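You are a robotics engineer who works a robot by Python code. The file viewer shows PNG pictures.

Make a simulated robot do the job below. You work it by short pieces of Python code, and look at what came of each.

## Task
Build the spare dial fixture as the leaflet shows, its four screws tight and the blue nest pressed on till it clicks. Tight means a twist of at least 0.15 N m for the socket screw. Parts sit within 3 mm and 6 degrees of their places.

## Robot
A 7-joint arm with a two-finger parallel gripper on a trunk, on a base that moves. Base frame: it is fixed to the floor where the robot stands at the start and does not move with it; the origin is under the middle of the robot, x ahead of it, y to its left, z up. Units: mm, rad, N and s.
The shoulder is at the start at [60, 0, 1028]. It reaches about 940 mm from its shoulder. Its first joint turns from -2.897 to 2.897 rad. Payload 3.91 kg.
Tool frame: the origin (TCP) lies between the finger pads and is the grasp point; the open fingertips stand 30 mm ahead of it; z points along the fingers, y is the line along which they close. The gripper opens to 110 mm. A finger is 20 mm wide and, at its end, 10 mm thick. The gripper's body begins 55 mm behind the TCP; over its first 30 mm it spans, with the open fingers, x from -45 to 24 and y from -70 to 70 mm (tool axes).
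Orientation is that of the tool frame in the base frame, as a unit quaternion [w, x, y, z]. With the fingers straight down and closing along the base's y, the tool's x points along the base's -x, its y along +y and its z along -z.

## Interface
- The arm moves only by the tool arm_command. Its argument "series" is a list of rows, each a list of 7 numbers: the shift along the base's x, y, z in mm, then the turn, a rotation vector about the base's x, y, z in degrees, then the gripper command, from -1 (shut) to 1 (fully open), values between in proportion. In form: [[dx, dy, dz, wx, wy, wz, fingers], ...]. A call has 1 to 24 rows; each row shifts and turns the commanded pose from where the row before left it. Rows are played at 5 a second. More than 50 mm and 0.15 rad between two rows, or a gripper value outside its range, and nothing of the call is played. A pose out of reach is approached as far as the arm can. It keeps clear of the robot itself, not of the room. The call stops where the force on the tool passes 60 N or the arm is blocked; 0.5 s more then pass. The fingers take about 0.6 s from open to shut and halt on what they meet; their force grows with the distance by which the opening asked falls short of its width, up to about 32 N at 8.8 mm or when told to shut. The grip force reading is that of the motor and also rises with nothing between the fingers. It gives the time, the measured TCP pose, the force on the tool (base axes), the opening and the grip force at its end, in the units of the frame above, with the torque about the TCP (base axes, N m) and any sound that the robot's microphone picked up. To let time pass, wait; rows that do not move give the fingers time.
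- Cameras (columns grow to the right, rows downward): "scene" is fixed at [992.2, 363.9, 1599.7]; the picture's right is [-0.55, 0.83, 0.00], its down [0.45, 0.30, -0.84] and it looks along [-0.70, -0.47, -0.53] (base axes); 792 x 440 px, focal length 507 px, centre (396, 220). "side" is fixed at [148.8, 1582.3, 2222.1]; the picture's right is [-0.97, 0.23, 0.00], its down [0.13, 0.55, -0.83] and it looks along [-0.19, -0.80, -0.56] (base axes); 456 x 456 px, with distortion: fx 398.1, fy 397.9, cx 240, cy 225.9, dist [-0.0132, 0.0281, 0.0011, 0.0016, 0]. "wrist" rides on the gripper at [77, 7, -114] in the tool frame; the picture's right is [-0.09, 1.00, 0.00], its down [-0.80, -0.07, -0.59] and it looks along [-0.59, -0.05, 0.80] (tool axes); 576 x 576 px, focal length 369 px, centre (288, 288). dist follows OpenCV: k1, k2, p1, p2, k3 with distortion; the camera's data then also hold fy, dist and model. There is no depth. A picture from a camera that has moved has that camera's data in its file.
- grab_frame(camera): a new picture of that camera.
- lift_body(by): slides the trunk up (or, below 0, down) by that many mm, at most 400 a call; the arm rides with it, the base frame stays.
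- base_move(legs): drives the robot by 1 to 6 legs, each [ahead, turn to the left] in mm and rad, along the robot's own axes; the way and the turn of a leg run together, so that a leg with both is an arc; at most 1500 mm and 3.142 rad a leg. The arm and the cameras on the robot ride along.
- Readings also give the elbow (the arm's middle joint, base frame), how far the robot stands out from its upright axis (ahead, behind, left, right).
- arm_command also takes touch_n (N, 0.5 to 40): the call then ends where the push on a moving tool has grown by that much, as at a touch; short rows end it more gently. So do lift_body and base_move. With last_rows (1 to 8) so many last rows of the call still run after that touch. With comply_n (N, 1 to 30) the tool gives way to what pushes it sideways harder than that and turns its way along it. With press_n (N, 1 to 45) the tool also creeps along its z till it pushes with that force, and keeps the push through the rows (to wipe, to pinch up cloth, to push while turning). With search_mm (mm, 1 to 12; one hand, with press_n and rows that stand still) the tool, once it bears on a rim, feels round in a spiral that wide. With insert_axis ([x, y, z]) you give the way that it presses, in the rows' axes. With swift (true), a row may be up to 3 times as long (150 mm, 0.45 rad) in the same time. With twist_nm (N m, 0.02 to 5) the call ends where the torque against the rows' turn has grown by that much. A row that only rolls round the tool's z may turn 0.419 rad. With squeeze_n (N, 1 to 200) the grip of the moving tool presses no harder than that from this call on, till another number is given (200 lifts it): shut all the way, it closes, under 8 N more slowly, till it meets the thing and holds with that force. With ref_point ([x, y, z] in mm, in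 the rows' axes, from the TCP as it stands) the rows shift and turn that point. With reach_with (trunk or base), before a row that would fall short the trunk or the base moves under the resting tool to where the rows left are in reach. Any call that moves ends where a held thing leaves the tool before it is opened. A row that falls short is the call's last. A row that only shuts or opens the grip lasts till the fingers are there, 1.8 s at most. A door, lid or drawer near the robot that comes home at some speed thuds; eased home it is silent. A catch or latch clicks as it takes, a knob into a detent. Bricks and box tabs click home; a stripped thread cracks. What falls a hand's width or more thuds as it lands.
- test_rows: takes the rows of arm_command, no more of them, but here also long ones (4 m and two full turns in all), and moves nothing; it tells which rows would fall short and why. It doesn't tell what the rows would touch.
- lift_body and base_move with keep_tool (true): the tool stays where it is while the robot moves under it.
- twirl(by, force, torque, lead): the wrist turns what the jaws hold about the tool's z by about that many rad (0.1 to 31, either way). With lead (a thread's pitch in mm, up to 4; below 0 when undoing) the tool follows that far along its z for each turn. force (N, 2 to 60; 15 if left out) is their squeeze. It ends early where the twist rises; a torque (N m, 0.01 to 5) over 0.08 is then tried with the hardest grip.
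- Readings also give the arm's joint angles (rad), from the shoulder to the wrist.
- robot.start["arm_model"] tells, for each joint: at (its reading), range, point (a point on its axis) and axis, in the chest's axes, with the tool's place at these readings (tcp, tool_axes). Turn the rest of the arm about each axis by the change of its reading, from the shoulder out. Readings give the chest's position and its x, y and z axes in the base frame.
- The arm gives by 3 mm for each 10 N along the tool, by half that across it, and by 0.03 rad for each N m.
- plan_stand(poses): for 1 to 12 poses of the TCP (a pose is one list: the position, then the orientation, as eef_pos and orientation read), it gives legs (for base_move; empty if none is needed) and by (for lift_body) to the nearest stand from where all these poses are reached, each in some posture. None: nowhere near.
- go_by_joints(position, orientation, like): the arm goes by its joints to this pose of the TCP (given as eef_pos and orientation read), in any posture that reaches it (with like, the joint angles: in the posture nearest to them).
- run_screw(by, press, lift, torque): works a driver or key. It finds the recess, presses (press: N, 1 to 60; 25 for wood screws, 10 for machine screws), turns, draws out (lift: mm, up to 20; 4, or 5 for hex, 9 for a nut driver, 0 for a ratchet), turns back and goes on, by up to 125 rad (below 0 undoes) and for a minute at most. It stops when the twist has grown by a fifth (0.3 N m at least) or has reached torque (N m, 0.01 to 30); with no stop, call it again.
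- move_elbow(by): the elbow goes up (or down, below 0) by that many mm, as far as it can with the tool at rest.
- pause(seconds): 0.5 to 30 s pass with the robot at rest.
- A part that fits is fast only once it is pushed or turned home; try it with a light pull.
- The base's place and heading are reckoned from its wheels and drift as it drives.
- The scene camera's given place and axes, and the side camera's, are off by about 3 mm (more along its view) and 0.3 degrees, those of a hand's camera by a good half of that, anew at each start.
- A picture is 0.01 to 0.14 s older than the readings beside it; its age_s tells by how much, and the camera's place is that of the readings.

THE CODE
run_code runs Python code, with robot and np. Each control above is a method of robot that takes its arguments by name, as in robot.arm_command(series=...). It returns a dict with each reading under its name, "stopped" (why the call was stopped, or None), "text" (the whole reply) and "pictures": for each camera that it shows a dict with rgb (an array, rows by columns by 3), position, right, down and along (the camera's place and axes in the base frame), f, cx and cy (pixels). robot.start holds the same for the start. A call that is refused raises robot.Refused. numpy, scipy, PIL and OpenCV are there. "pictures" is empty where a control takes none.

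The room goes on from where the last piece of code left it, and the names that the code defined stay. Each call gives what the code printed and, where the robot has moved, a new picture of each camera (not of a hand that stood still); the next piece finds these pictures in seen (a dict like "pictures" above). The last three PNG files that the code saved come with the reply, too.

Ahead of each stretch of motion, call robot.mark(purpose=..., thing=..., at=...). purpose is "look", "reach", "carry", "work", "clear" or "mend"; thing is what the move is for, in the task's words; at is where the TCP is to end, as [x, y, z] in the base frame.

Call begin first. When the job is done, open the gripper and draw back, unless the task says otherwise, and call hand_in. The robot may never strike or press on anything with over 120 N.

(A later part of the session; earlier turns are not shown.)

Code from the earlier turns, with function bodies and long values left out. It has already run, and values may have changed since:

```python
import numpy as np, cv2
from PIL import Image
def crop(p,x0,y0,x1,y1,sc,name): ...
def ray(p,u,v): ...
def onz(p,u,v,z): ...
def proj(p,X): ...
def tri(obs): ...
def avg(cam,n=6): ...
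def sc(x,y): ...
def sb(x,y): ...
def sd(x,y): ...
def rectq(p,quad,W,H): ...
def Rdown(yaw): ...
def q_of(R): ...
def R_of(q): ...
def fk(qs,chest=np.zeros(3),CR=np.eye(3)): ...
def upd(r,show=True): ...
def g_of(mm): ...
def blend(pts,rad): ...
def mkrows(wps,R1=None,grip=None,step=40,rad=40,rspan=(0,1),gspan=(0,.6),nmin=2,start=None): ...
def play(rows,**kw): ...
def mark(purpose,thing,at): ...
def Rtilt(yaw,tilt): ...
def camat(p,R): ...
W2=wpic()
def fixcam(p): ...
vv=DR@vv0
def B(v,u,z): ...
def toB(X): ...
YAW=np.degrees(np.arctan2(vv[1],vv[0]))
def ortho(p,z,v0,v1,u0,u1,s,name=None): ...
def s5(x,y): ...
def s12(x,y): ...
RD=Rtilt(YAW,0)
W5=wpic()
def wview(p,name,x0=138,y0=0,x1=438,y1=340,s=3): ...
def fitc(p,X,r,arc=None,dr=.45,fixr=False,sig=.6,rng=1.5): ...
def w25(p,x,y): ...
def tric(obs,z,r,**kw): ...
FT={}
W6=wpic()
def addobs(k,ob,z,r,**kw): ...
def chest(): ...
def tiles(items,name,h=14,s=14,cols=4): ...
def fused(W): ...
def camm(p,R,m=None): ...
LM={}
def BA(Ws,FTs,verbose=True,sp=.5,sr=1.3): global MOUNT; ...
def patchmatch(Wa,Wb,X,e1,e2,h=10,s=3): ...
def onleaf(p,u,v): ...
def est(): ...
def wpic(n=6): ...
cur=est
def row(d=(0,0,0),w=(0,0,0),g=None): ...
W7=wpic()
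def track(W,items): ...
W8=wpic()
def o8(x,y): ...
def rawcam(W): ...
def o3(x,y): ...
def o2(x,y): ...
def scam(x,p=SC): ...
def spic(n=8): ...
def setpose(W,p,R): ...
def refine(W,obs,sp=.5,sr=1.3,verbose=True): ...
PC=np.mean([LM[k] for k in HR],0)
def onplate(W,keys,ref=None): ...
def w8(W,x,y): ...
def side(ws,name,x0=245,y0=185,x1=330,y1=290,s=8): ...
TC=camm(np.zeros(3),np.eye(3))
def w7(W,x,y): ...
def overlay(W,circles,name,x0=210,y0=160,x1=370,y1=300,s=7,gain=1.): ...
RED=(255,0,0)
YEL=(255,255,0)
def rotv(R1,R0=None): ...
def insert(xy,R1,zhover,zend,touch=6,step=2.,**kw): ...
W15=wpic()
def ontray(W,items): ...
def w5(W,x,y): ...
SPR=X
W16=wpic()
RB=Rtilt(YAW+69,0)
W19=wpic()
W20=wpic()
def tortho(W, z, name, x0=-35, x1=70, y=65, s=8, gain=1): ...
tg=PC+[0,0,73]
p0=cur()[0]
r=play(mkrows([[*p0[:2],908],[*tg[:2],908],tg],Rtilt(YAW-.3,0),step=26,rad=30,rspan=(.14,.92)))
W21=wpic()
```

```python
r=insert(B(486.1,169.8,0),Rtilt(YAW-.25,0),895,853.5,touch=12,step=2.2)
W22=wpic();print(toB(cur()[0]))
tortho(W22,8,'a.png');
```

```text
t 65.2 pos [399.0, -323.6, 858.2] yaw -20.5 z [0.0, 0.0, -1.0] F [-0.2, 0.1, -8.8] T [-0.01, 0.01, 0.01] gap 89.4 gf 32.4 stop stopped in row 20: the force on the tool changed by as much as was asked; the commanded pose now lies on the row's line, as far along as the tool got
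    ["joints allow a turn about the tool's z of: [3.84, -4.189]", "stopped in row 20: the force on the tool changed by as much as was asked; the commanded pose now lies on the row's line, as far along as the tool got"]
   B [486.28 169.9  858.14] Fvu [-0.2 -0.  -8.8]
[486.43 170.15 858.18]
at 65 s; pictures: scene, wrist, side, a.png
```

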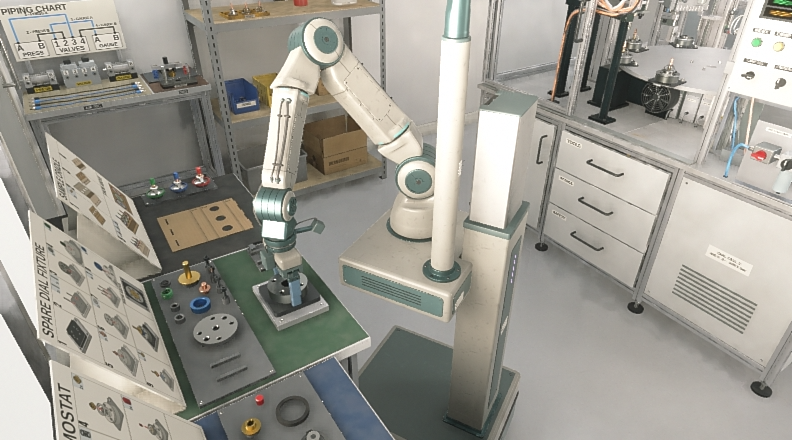

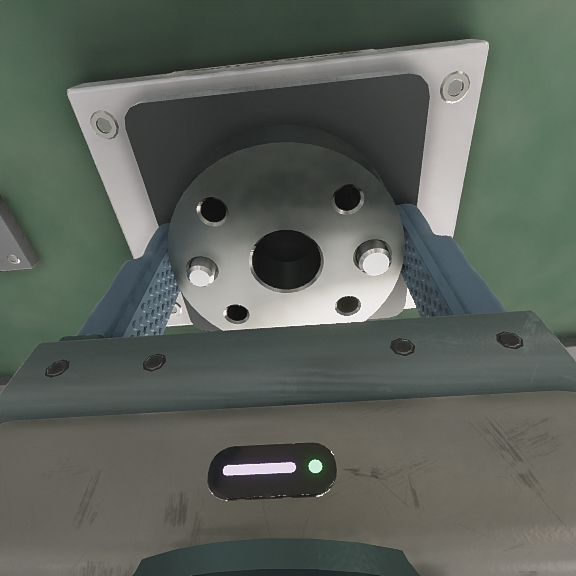

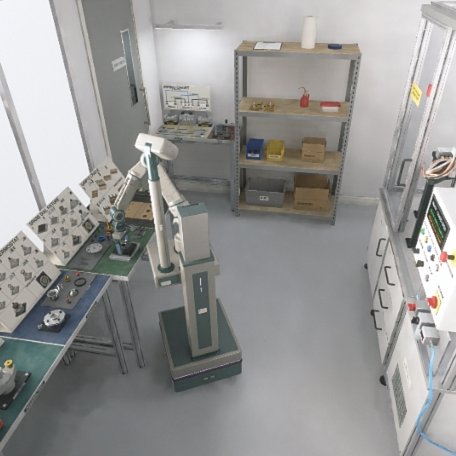

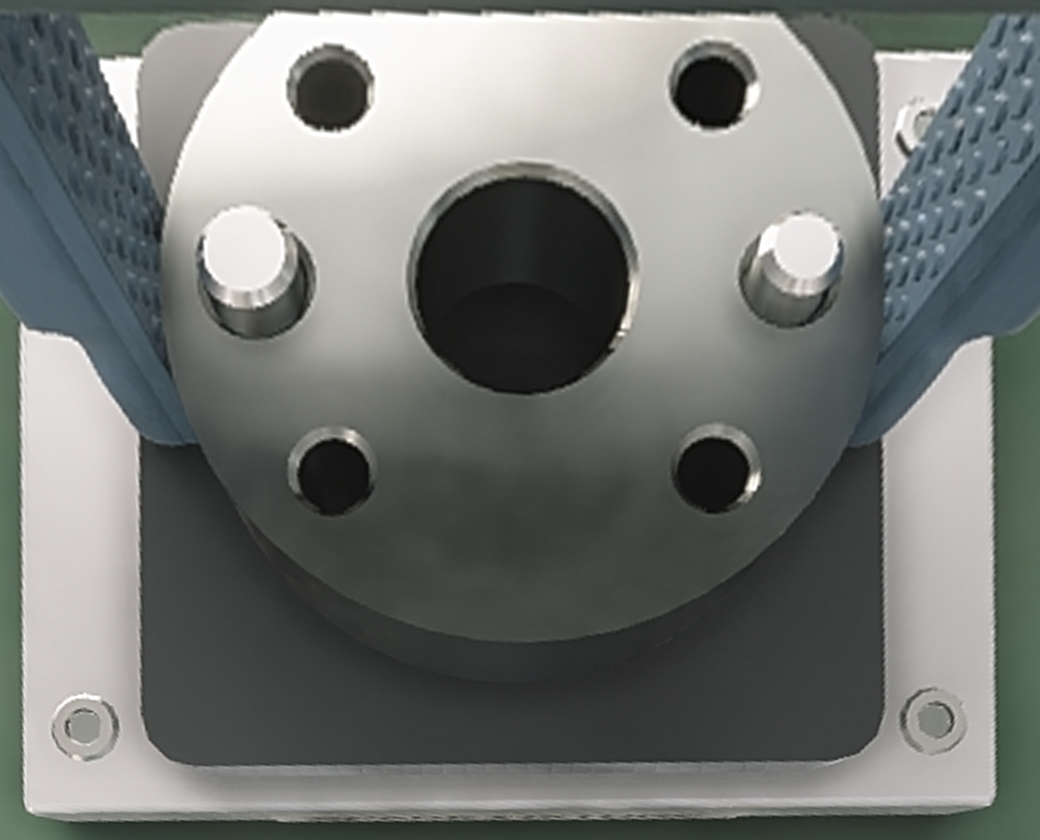

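```python
p0=cur()[0];mark('clear','thick round body',p0+[0,0,45])
r=play([row((0,0,-.6)),row(g=g_of(106))])
tg=B(723.7,326.8,868)
mark('reach','green spring',B(723.7,326.8,842))
r=play(mkrows([[*p0[:2],918],[*tg[:2],918],tg],RD,grip=g_of(42),step=42,rad=22,rspan=(.2,.9),gspan=(.25,.7)))
W23=wpic();print(toB(cur()[0]))
ontray(W23,[('cflange',12.6),('blue',21.5),('bflange',24.9),('tray1',2.9)])
overlay(W23,[(SPR,11.3,RED),(SPR,7.7,RED),(np.r_[SPR[:2],805.5],11.3,YEL)],'a.png',210,140,370,280,7)
```

```text
t 66.0 pos [398.9, -323.8, 858.3] yaw -20.4 z [0.0, 0.0, -1.0] F [0.0, 0.5, -0.7] T [-0.01, -0.01, 0.02] gap 105.7 gf 0.1 stop stopped in row 2: the force on the tool passed its limit at 84 N (the readings are from after the stop); the commanded pose is now the measured one
    ["joints allow a turn about the tool's z of: [3.84, -4.189]", 'stops so far: 1, the hardest at 84 N', 'stopped in row 2: the force on the tool passed its limit at 84 N (the readings are from after the stop); the commanded pose is now the measured one']
t 69.1 pos [568.5, -552.3, 867.0] yaw -20.4 z [0.002, -0.0004, -1.0] F [-0.7, -0.6, 0.4] T [0.05, 0.02, 0.0] gap 42.2 gf 0.1 stop None
    ["joints allow a turn about the tool's z of: [3.665, -3.316]", 'stops so far: 1, the hardest at 84 N']
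[724.27 326.57 867.1 ]
refined [724.05 326.69 867.29] [-0.25 -0.04  0.19 -0.27  0.08 -0.29] res px 0.18 3
at 69 s; hardest force stop 84 N; pictures: scene, wrist, side, a.png
```

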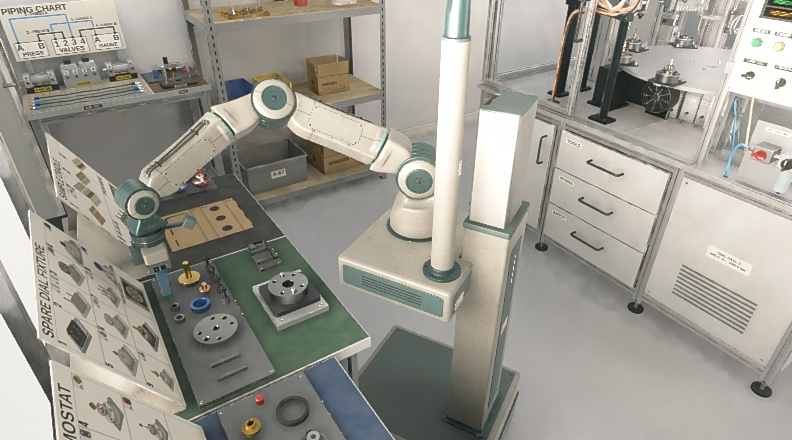

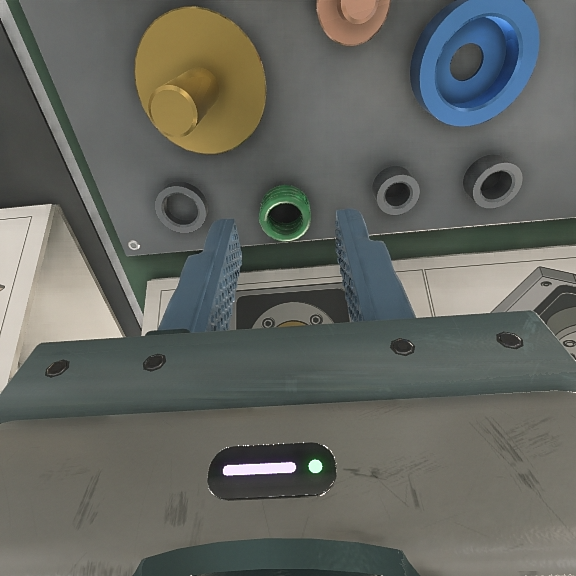

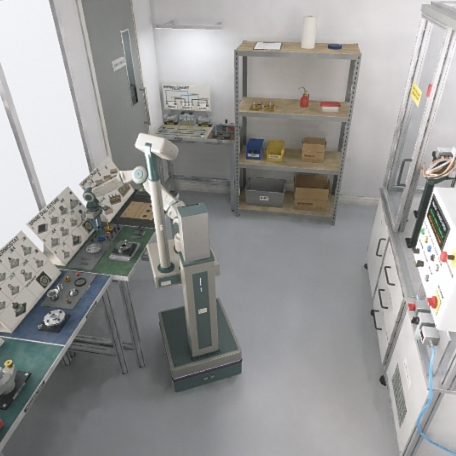

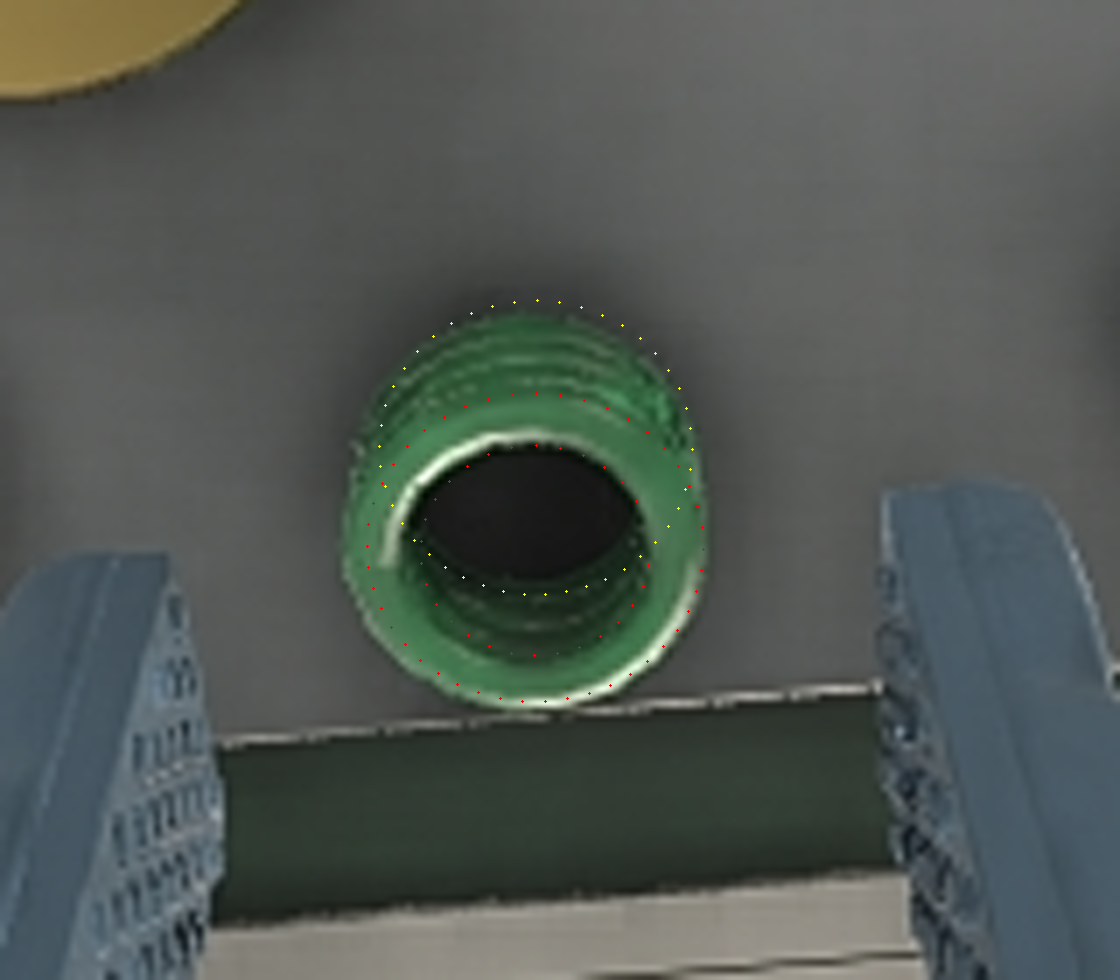

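```python
SPR=B(723.9,327.6,822)
tg=np.r_[SPR[:2],843]
r=play(mkrows([tg],RD,grip=g_of(36),step=14)+[row(),row(g=-1),row(g=-1)],squeeze_n=12)
W24=wpic();ontray(W24,[('cflange',12.6),('blue',21.5),('bflange',24.9),('tray1',2.9)])
p,R=cur();print('spring in tool',R.T@(SPR-p))
overlay(W24,[(SPR,12,RED),(SPR,8,RED),(np.r_[SPR[:2],806],12,YEL)],'a.png',210,160,370,300,7)
S24=spic();crop(S24,245,255,335,335,11,'c.png')
```

```text
t 73.0 pos [567.2, -554.8, 843.6] yaw -19.9 z [0.0, 0.0, -1.0] F [-0.2, 0.3, 3.6] T [0.03, 0.0, 0.01] gap 24.0 gf 10.2 stop None
    ['mean force: [-0.16, 0.02, 0.33]', "joints allow a turn about the tool's z of: [3.665, -3.316]", 'stops so far: 1, the hardest at 84 N']
refined [723.77 328.52 843.24] [-0.38  0.15 -0.37  0.16  0.04 -0.3 ] res px 0.11 3
spring in tool [-0.13  0.92 21.24]
at 73 s; pictures: scene, wrist, side, a.png, c.png
```

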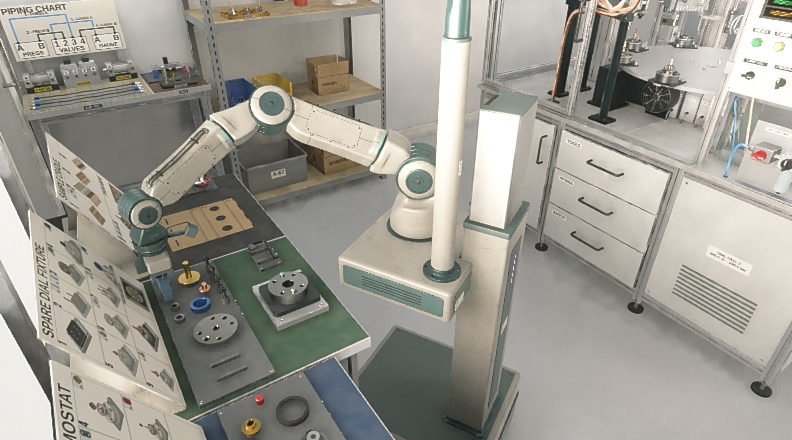

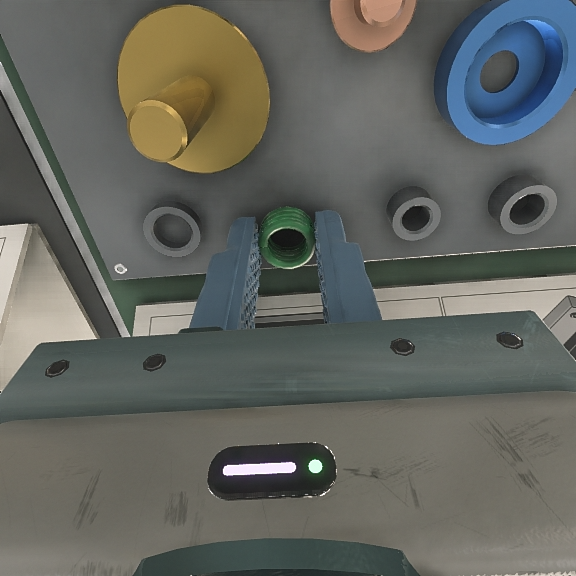

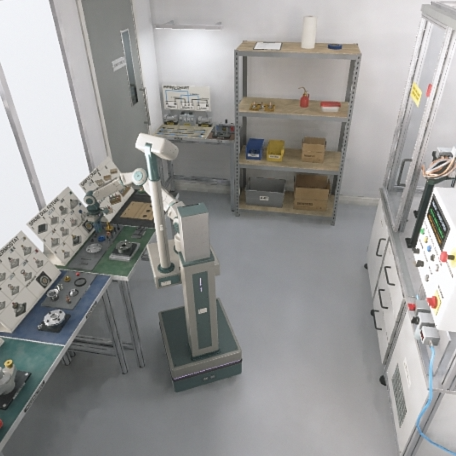

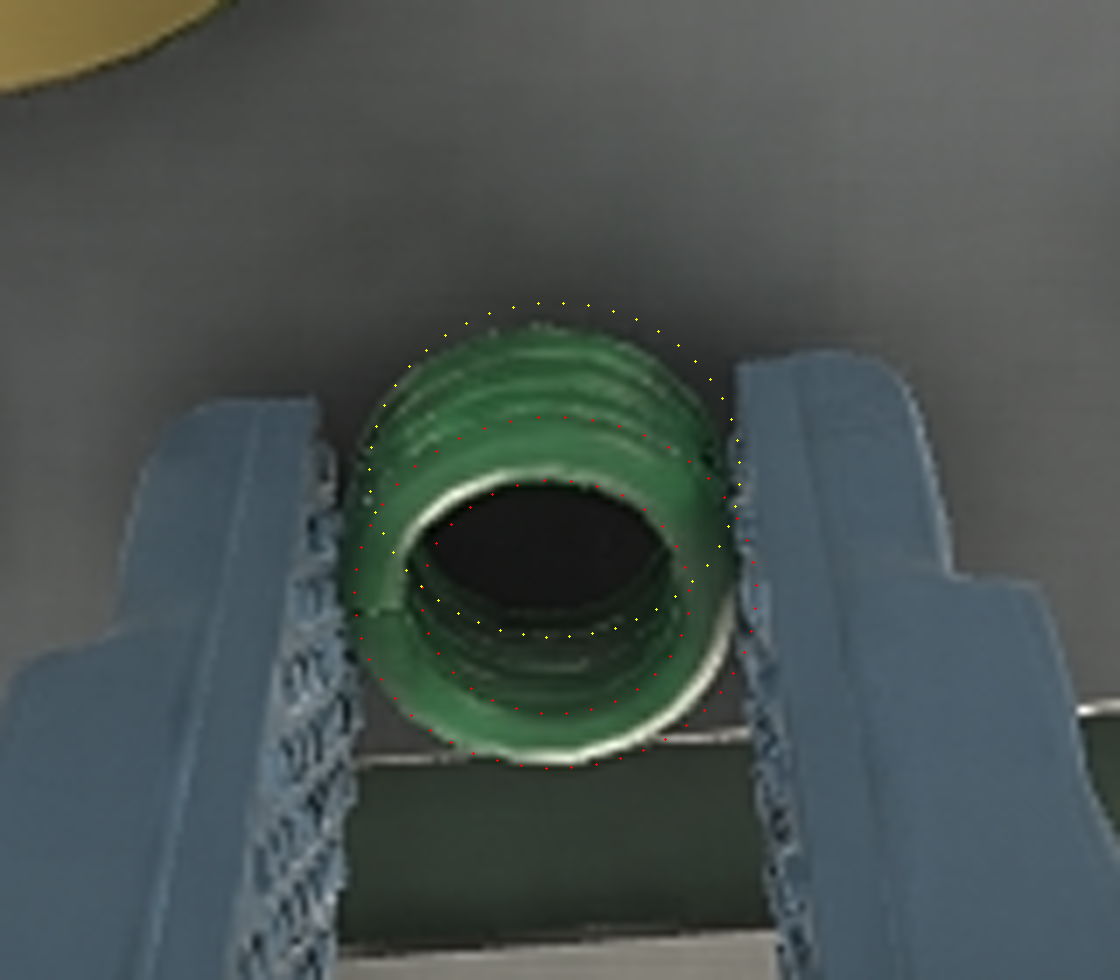

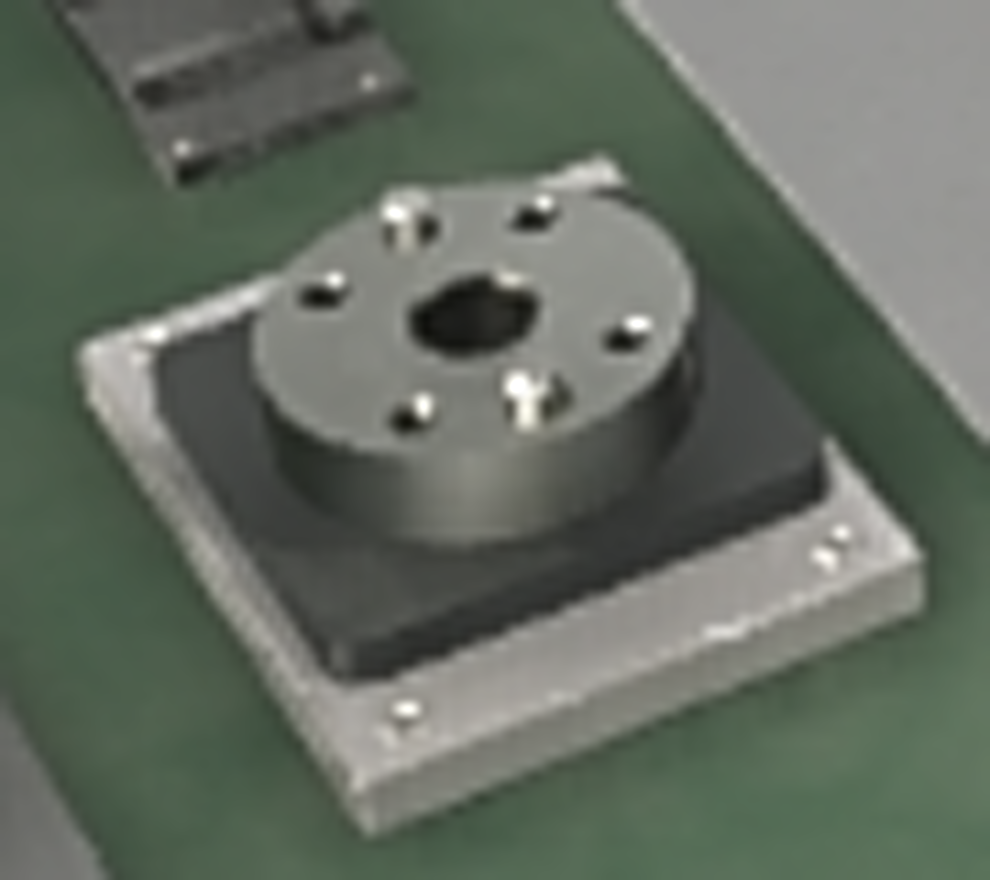

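```python
def same(Wa,Wb,box=(268,215,305,268)):
    a,b=[cv2.GaussianBlur(cv2.cvtColor(W['rgb'],cv2.COLOR_RGB2GRAY).astype(np.float32),(0,0),.8)[box[1]:box[3],box[0]:box[2]] for W in(Wa,Wb)]
    try: cc,M=cv2.findTransformECC(a,b,np.eye(2,3,dtype=np.float32),cv2.MOTION_TRANSLATION,(3,100,1e-6),None,1)
    except cv2.error: return False
    print('held shift px',M[:,2],round(cc,3));return cc>.9 and np.abs(M[:,2]).max()<.8
ZB=850.7
tg=np.r_[PC[:2],ZB+47];mark('carry','green spring',np.r_[PC[:2],ZB+32])
r=play([row((0,0,2)),row((0,0,3))]);W=wpic(3)
if same(W24,W):
    p0=cur()[0]
    r=play(mkrows([[*p0[:2],918],[*tg[:2],916],tg],RD,step=30,rad=22,rspan=(.3,.9)))
    W25=wpic();print(toB(cur()[0]),toB(tg));same(W24,W25)
    ortho(W25,ZB,426,546,110,230,8,'a.png')
```

```text
t 73.9 pos [567.4, -553.9, 846.7] yaw -19.9 z [-0.002, 0.0003, -1.0] F [0.2, 1.3, -1.1] T [-0.04, -0.02, -0.04] gap 24.0 gf 9.4 stop None
    ["joints allow a turn about the tool's z of: [3.665, -3.316]", 'stops so far: 1, the hardest at 84 N']
held shift px [ 0.04 -0.02] 0.976
t 78.0 pos [399.3, -323.3, 897.7] yaw -20.0 z [0.0, 0.0, -1.0] F [-0.3, 0.7, -0.7] T [0.03, 0.01, -0.02] gap 24.0 gf 9.5 stop None
    ["joints allow a turn about the tool's z of: [3.665, -4.189]", 'stops so far: 1, the hardest at 84 N']
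[486.91 169.6  897.46] [485.95 170.19 897.7 ]
held shift px [-28.99   7.25] 0.702
at 78 s; pictures: scene, wrist, side, a.png
```

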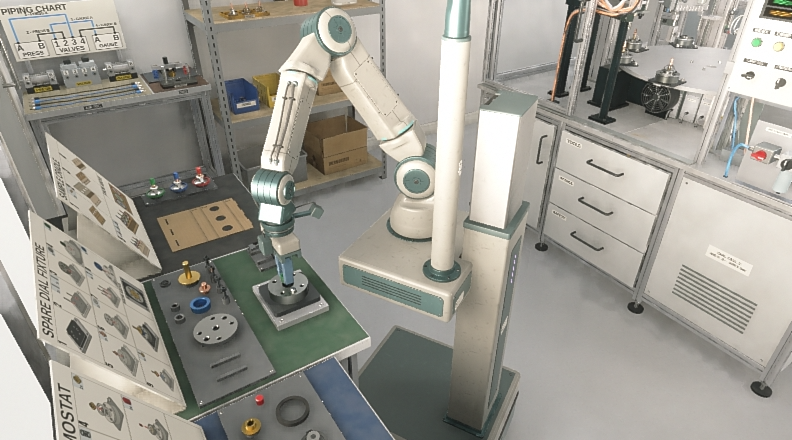

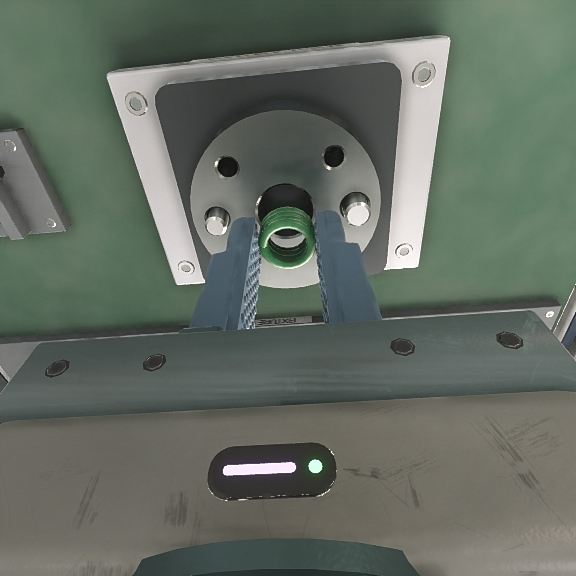

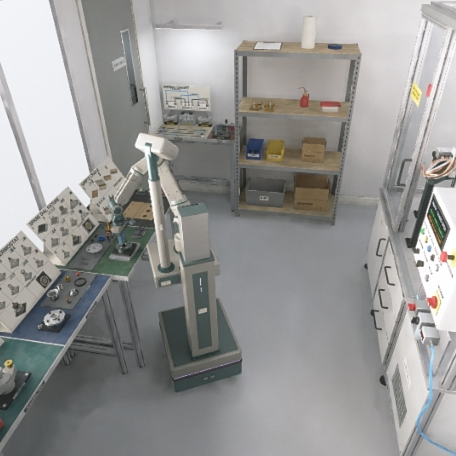

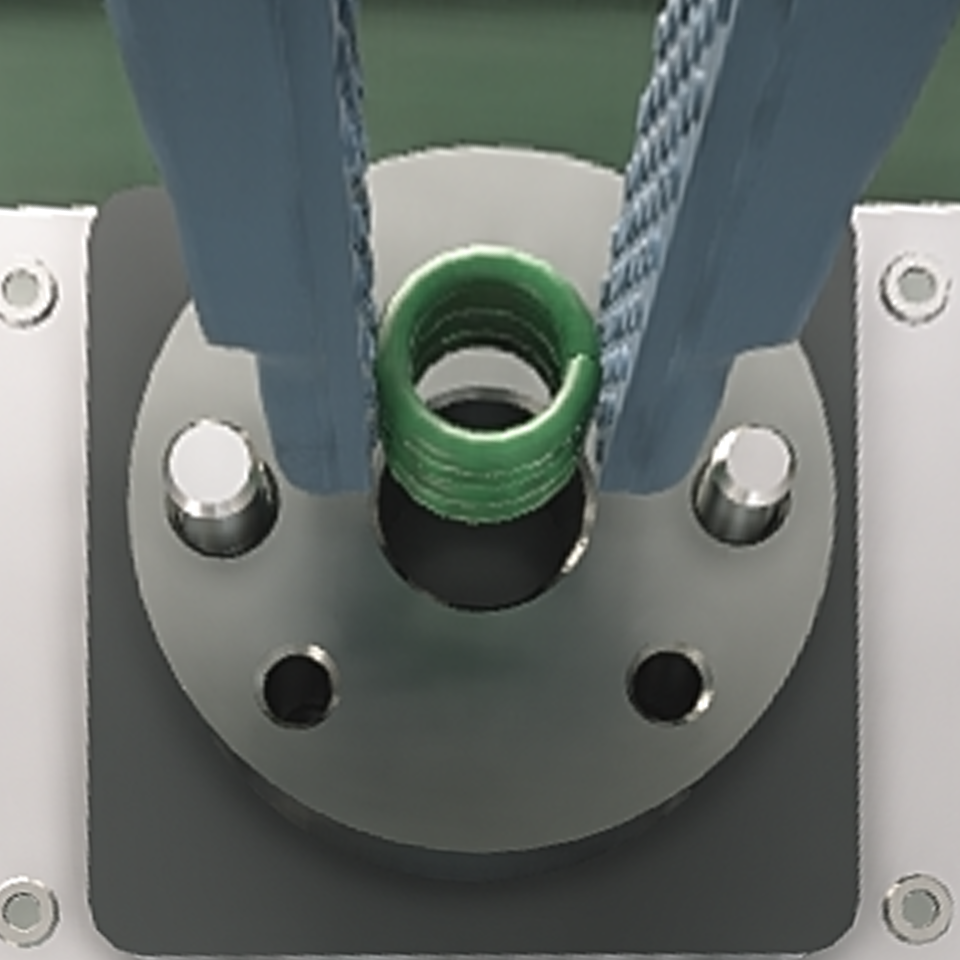

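```python
def oc(W,z,v1,u0,s): 
    Wc={k:W[k] for k in('position','right','down','along','f','cx','cy')}
    return lambda x,y:(W,*proj(Wc,B(v1-y/s,u0+x/s,z)))
o=oc(W25,ZB,546,110,8)
cl=dict(bA=o(21,287),bB=o(917,285),bC=o(919,908),bD=o(22,911))
for k,v in cl.items(): FT[k]=[x for x in FT[k] if x[0] is W2 or x[0] is W8]+[v]
for k in cl: LM[k]=onz(*FT[k][1],814.3);print(k,toB(LM[k]))
refine(W25,[(LM[k],v[1:]) for k,v in cl.items()])
for z in(847.5,848.5): print(toB(onz(*o(482,498.5),z)),np.linalg.norm(onz(*o(297.5,687),z)-onz(*o(669.5,682),z)),np.linalg.norm(onz(*o(128,498),z)-onz(*o(836,498),z)))
ZB=848.3
r=insert(onz(*o(482,498.5),ZB)-.1*vv,RD,893,ZB+31.5,touch=4)
W26=wpic();print(toB(cur()[0]))
ortho(W26,ZB,426,546,110,230,8,'a.png');
```

```text
bA [533.41 100.93 814.3 ]
bB [533.9  238.73 814.3 ]
bC [437.86 239.27 814.3 ]
bD [437.37 101.06 814.3 ]
refined [487.06 169.45 898.18] [ 0.2   0.1   0.72 -0.04  0.01  0.38] res px 0.22 4
[485.62 170.28 847.5 ] 47.644542526987586 90.67109569683716
[485.16 170.23 848.5 ] 47.354807778525284 90.11970899625871
t 80.7 pos [397.2, -324.2, 881.3] yaw -20.5 z [0.0, 0.0, -1.0] F [-0.1, 0.4, 0.1] T [0.03, 0.0, -0.01] gap 24.0 gf 9.9 stop stopped in row 9: the force on the tool changed by as much as was asked; the commanded pose now lies on the row's line, as far along as the tool got
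    ["joints allow a turn about the tool's z of: [3.665, -4.189]", 'stops so far: 1, the hardest at 84 N', "stopped in row 9: the force on the tool changed by as much as was asked; the commanded pose now lies on the row's line, as far along as the tool got"]
   B [485.11 170.82 880.92] Fvu [-0.2 -0.3  0.1]
[485.32 170.61 881.36]
at 81 s; pictures: scene, wrist, side, a.png
```

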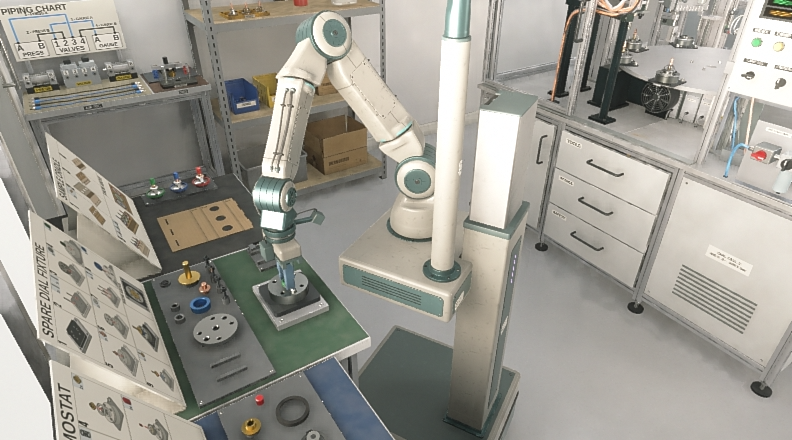

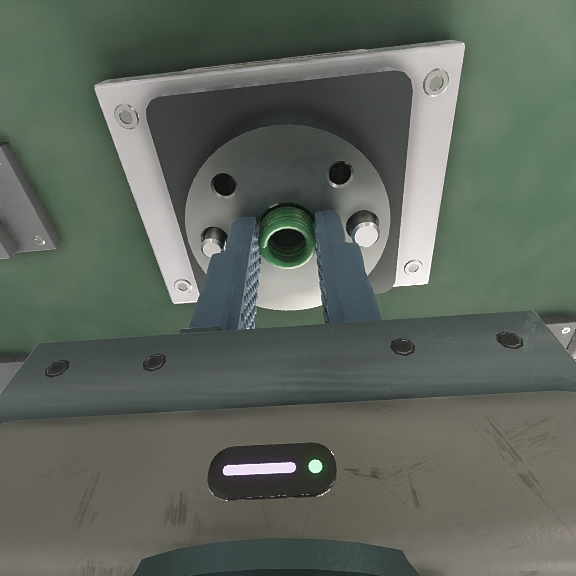

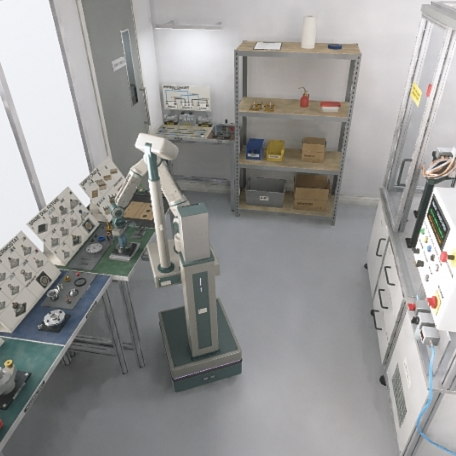

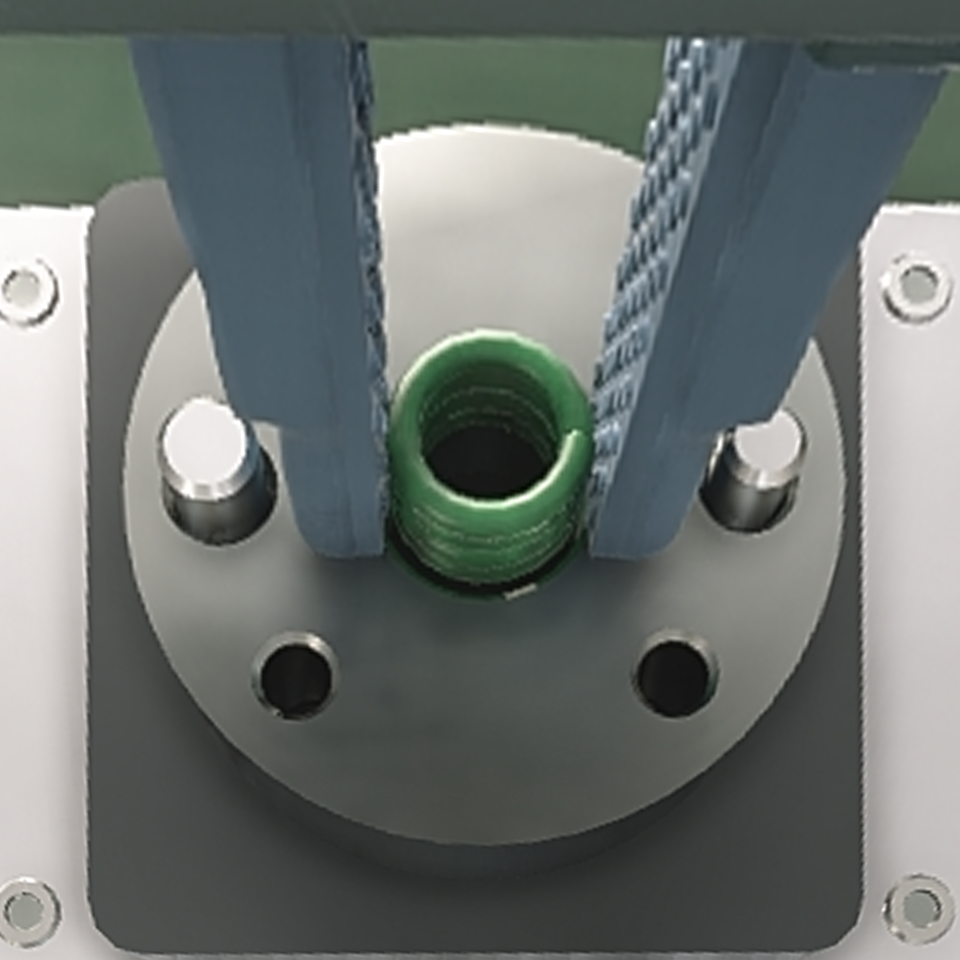

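```python
p0=cur()[0];mark('clear','green spring',p0+[0,0,30])
r=play([row(g=g_of(29))])
W27=wpic()
ortho(W27,ZB,426,546,110,230,8,'a.png');
overlay(W27,[(np.r_[PC[:2],842.6],12,RED)],'b.png',gain=1.8)
# copper plunger
CF=LM['cflange'];print(toB(CF))
for W,ob in((W5,w25(W5,341,116)),(W6,w25(W6,203,166)),(W15,(W15,214,33)),(W16,(W16,194,38)),(W7,(W7,64,52))): print(addobs('ctop',ob,833,5,rng=.8)[1])
X,e=tri(FT['ctop']);LM['ctop']=X;print(toB(X),e)
X,e=tri(FT['cflange']);print(toB(X),e)
crop(np.rot90(W2['rgb'],2),290,255,345,305,16,'c.png')
```

```text
t 81.5 pos [396.7, -324.7, 881.3] yaw -20.5 z [0.0, 0.0, -1.0] F [0.3, 1.0, 0.7] T [-0.02, -0.02, 0.04] gap 30.5 gf 0.0 stop None
    ['mean force: [-0.01, 0.21, 0.4]', "joints allow a turn about the tool's z of: [3.665, -4.189]", 'stops so far: 1, the hardest at 84 N']
[645.22 295.55 819.01]
5.574180536809885
4.830289365353176
5.628389284672361
5.456227736535912
4.86627735721075
[645.23 294.36 836.16] [0.5, 0.18, 0.21, 0.19, 0.09]
[645.2  295.6  819.01] [0.25, 0.12, 0.04, 0.05, 0.02, 0.07]
at 82 s; pictures: scene, wrist, side, a.png, b.png, c.png
```

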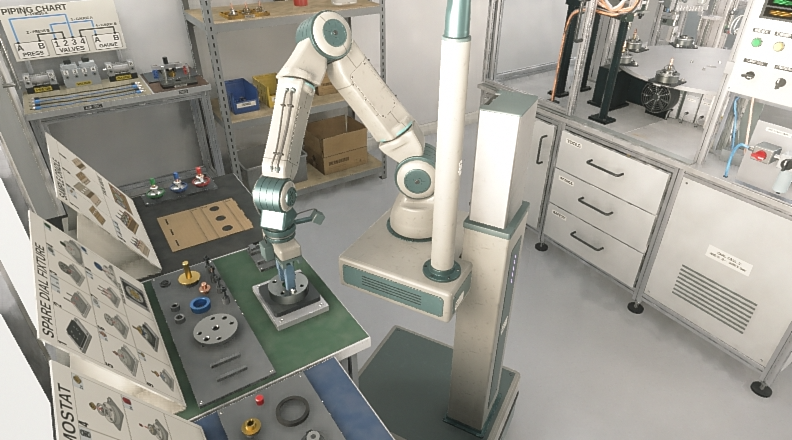

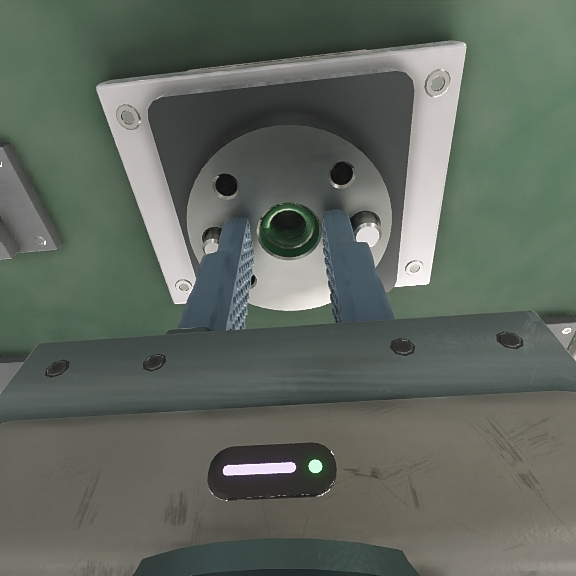

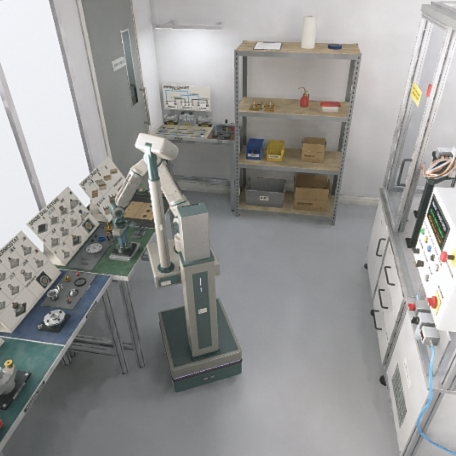

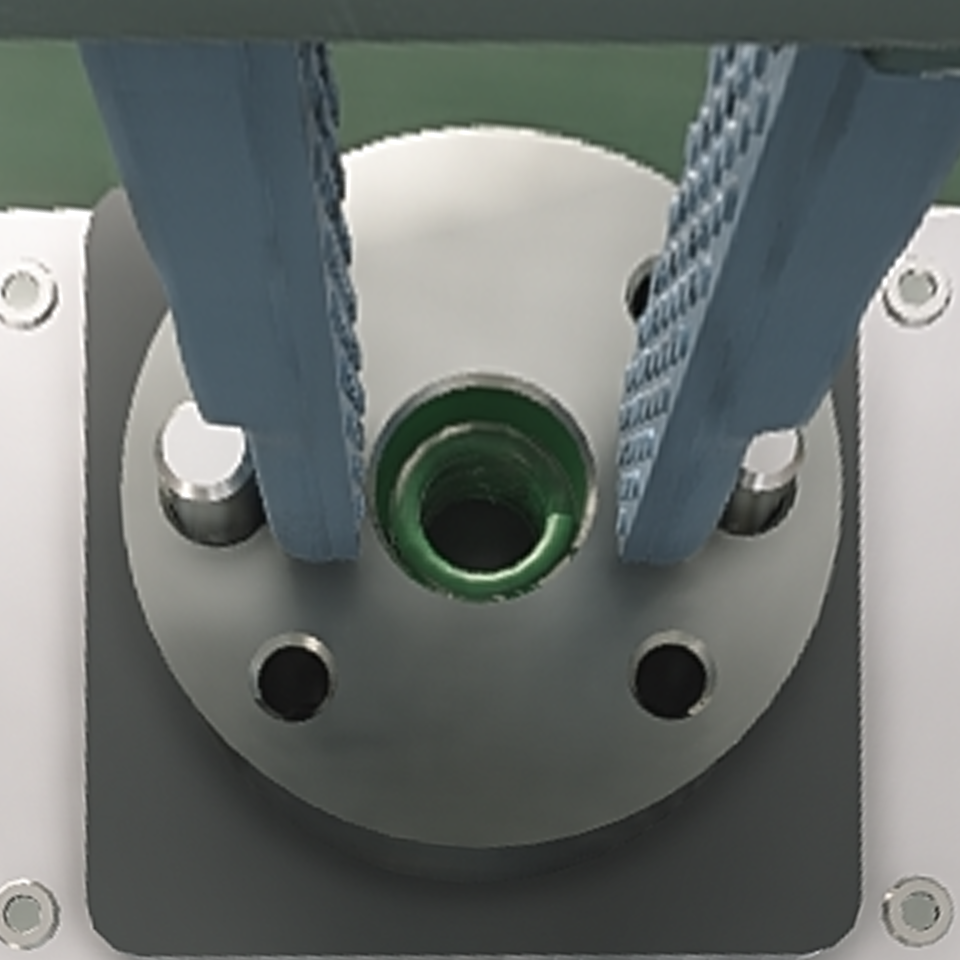

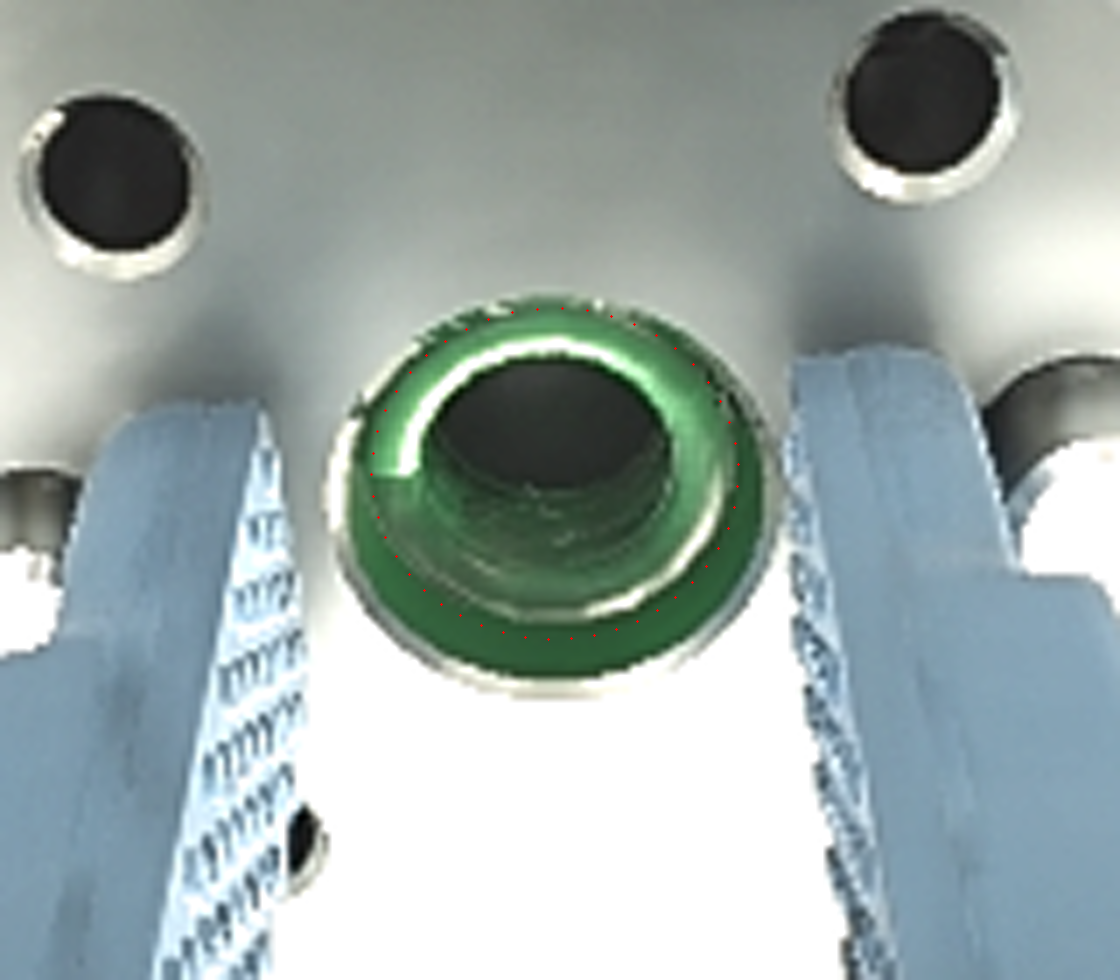

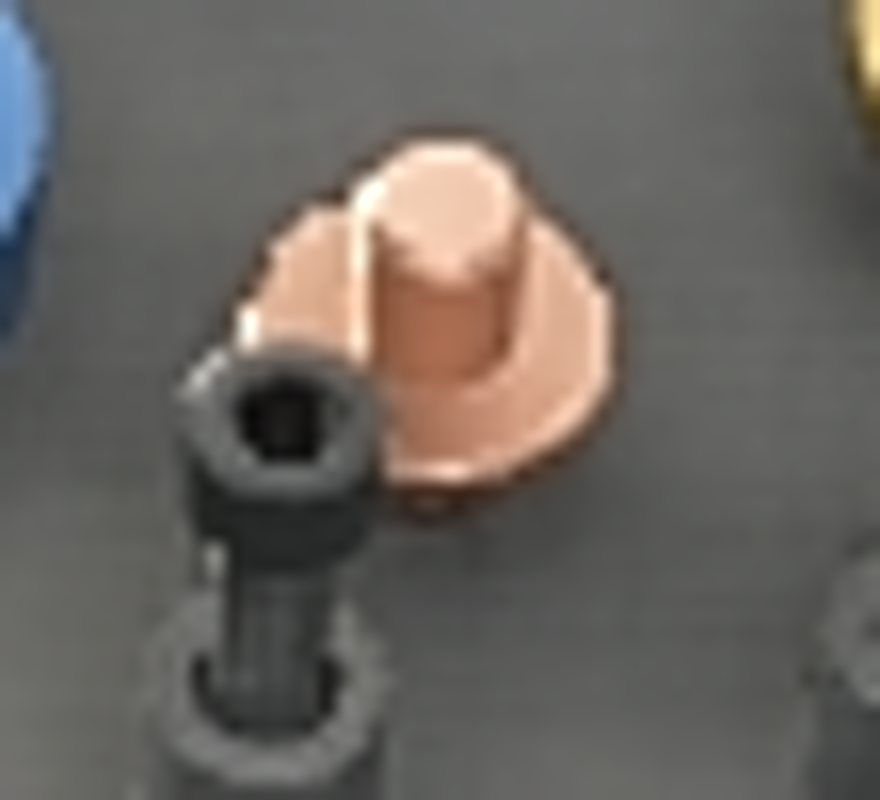

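```python
p0=cur()[0];tg=B(645.2,295.0,872)
mark('reach','copper plunger',B(645.2,295,854))
r=play(mkrows([[*p0[:2],915],[*tg[:2],912],tg],RD,step=38,rad=16,rspan=(.2,.9)))
W28=wpic();print(toB(cur()[0]))
ontray(W28,[('blue',21.5),('bflange',24.9),('discB',4.6)])
o=w7(W28,0,0)
overlay(W28,[(B(645.2,295,835),4.9,RED),(B(645.2,295,820),12.5,RED)],'a.png',210,160,370,300,7)
```

```text
t 83.9 pos [504.4, -495.6, 871.7] yaw -20.0 z [0.0016, -0.0023, -1.0] F [0.1, -0.2, 0.7] T [-0.05, -0.05, 0.01] gap 30.5 gf 0.0 stop None
    ["joints allow a turn about the tool's z of: [4.014, -3.665]", 'stops so far: 1, the hardest at 84 N']
[644.88 294.09 871.27]
refined [644.67 294.09 871.61] [-0.2   0.08  0.34  0.33 -0.07  0.27] res px 0.39 3
at 84 s; pictures: scene, wrist, side, a.png
```

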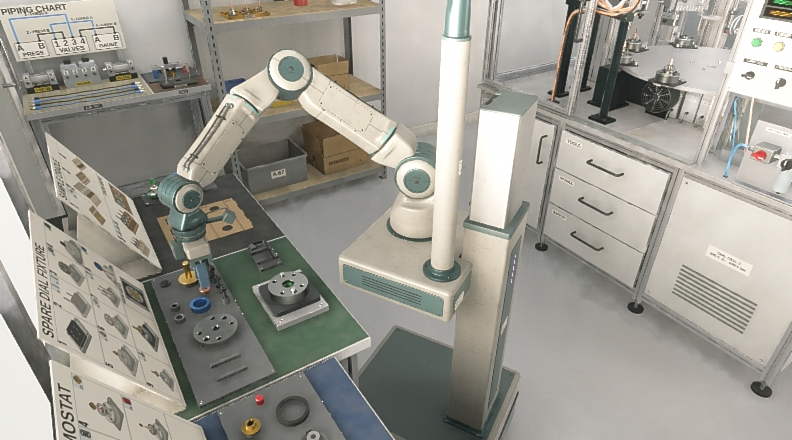

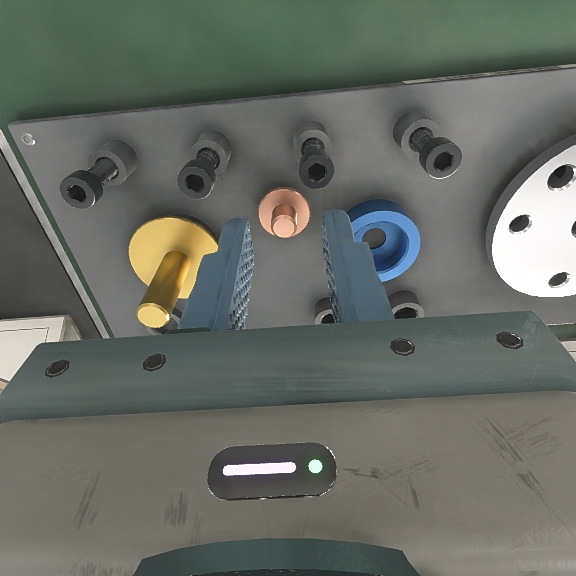

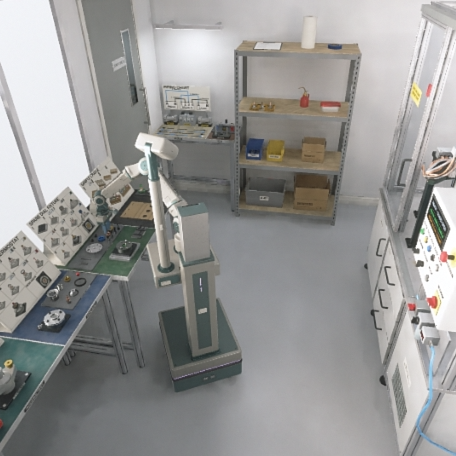

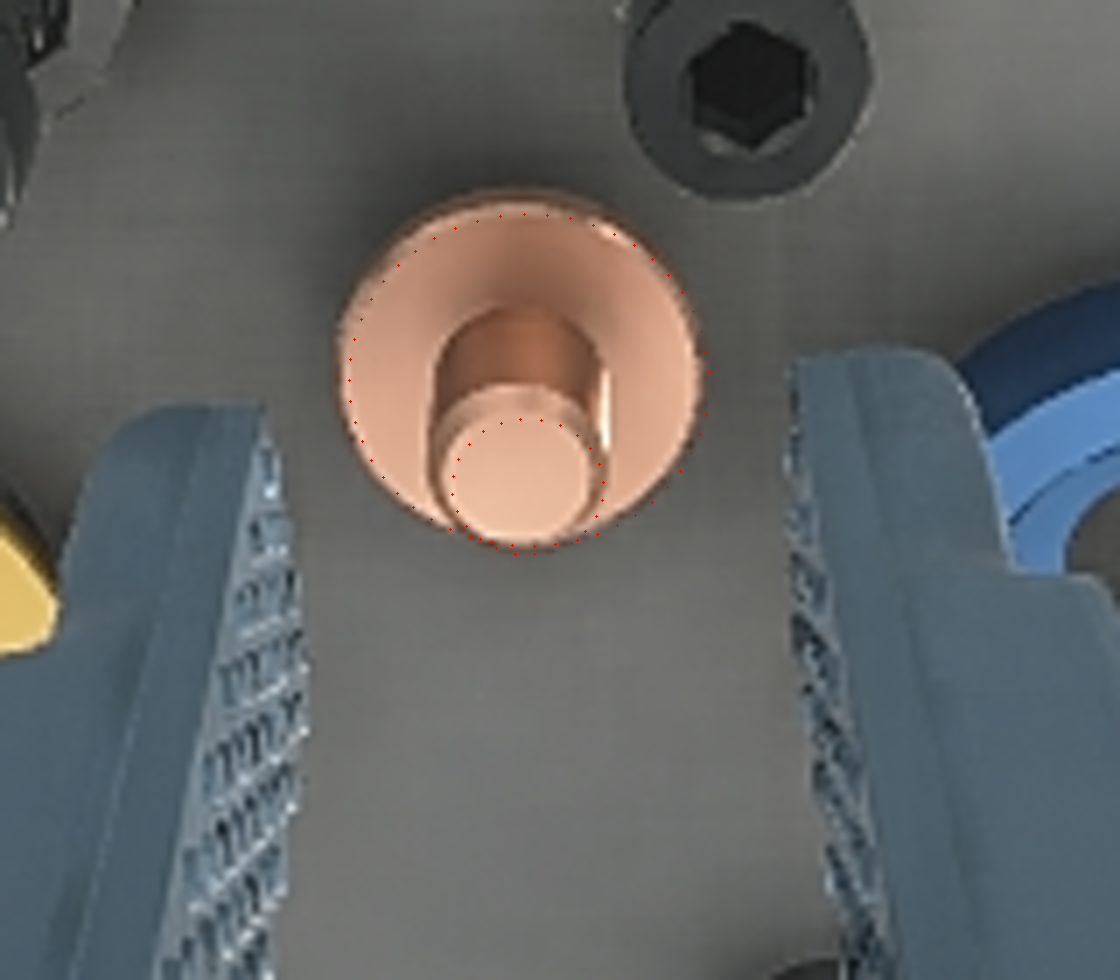

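```python
CPL=B(645.15,295.6,834.3);tg=np.r_[CPL[:2],854.3]
r=play(mkrows([tg],RD,grip=g_of(24),step=10)+[row(),row(g=-1),row(g=-1)],squeeze_n=14)
W29=wpic();ontray(W29,[('bflange',24.9),('discB',4.6),('blue',21.5)])
p,R=cur();print('in tool',R.T@(CPL-p))
overlay(W29,[(CPL,4.9,RED),(np.r_[CPL[:2],819.2],12.5,RED)],'a.png')
```

```text
t 86.4 pos [504.4, -498.7, 854.8] yaw -20.0 z [0.0007, 0.0039, -1.0] F [0.3, 0.4, 0.7] T [-0.01, -0.02, 0.0] gap 10.8 gf 14.3 stop None
    ['mean force: [0.06, 0.11, -0.1]', "joints allow a turn about the tool's z of: [4.014, -3.665]", 'stops so far: 1, the hardest at 84 N']
refined [645.7  296.08 854.53] [ 0.46  0.75  0.52  1.34 -0.51 -0.63] res px 0.33 3
in tool [ 0.51  0.37 20.24]
at 86 s; pictures: scene, wrist, side, a.png
```

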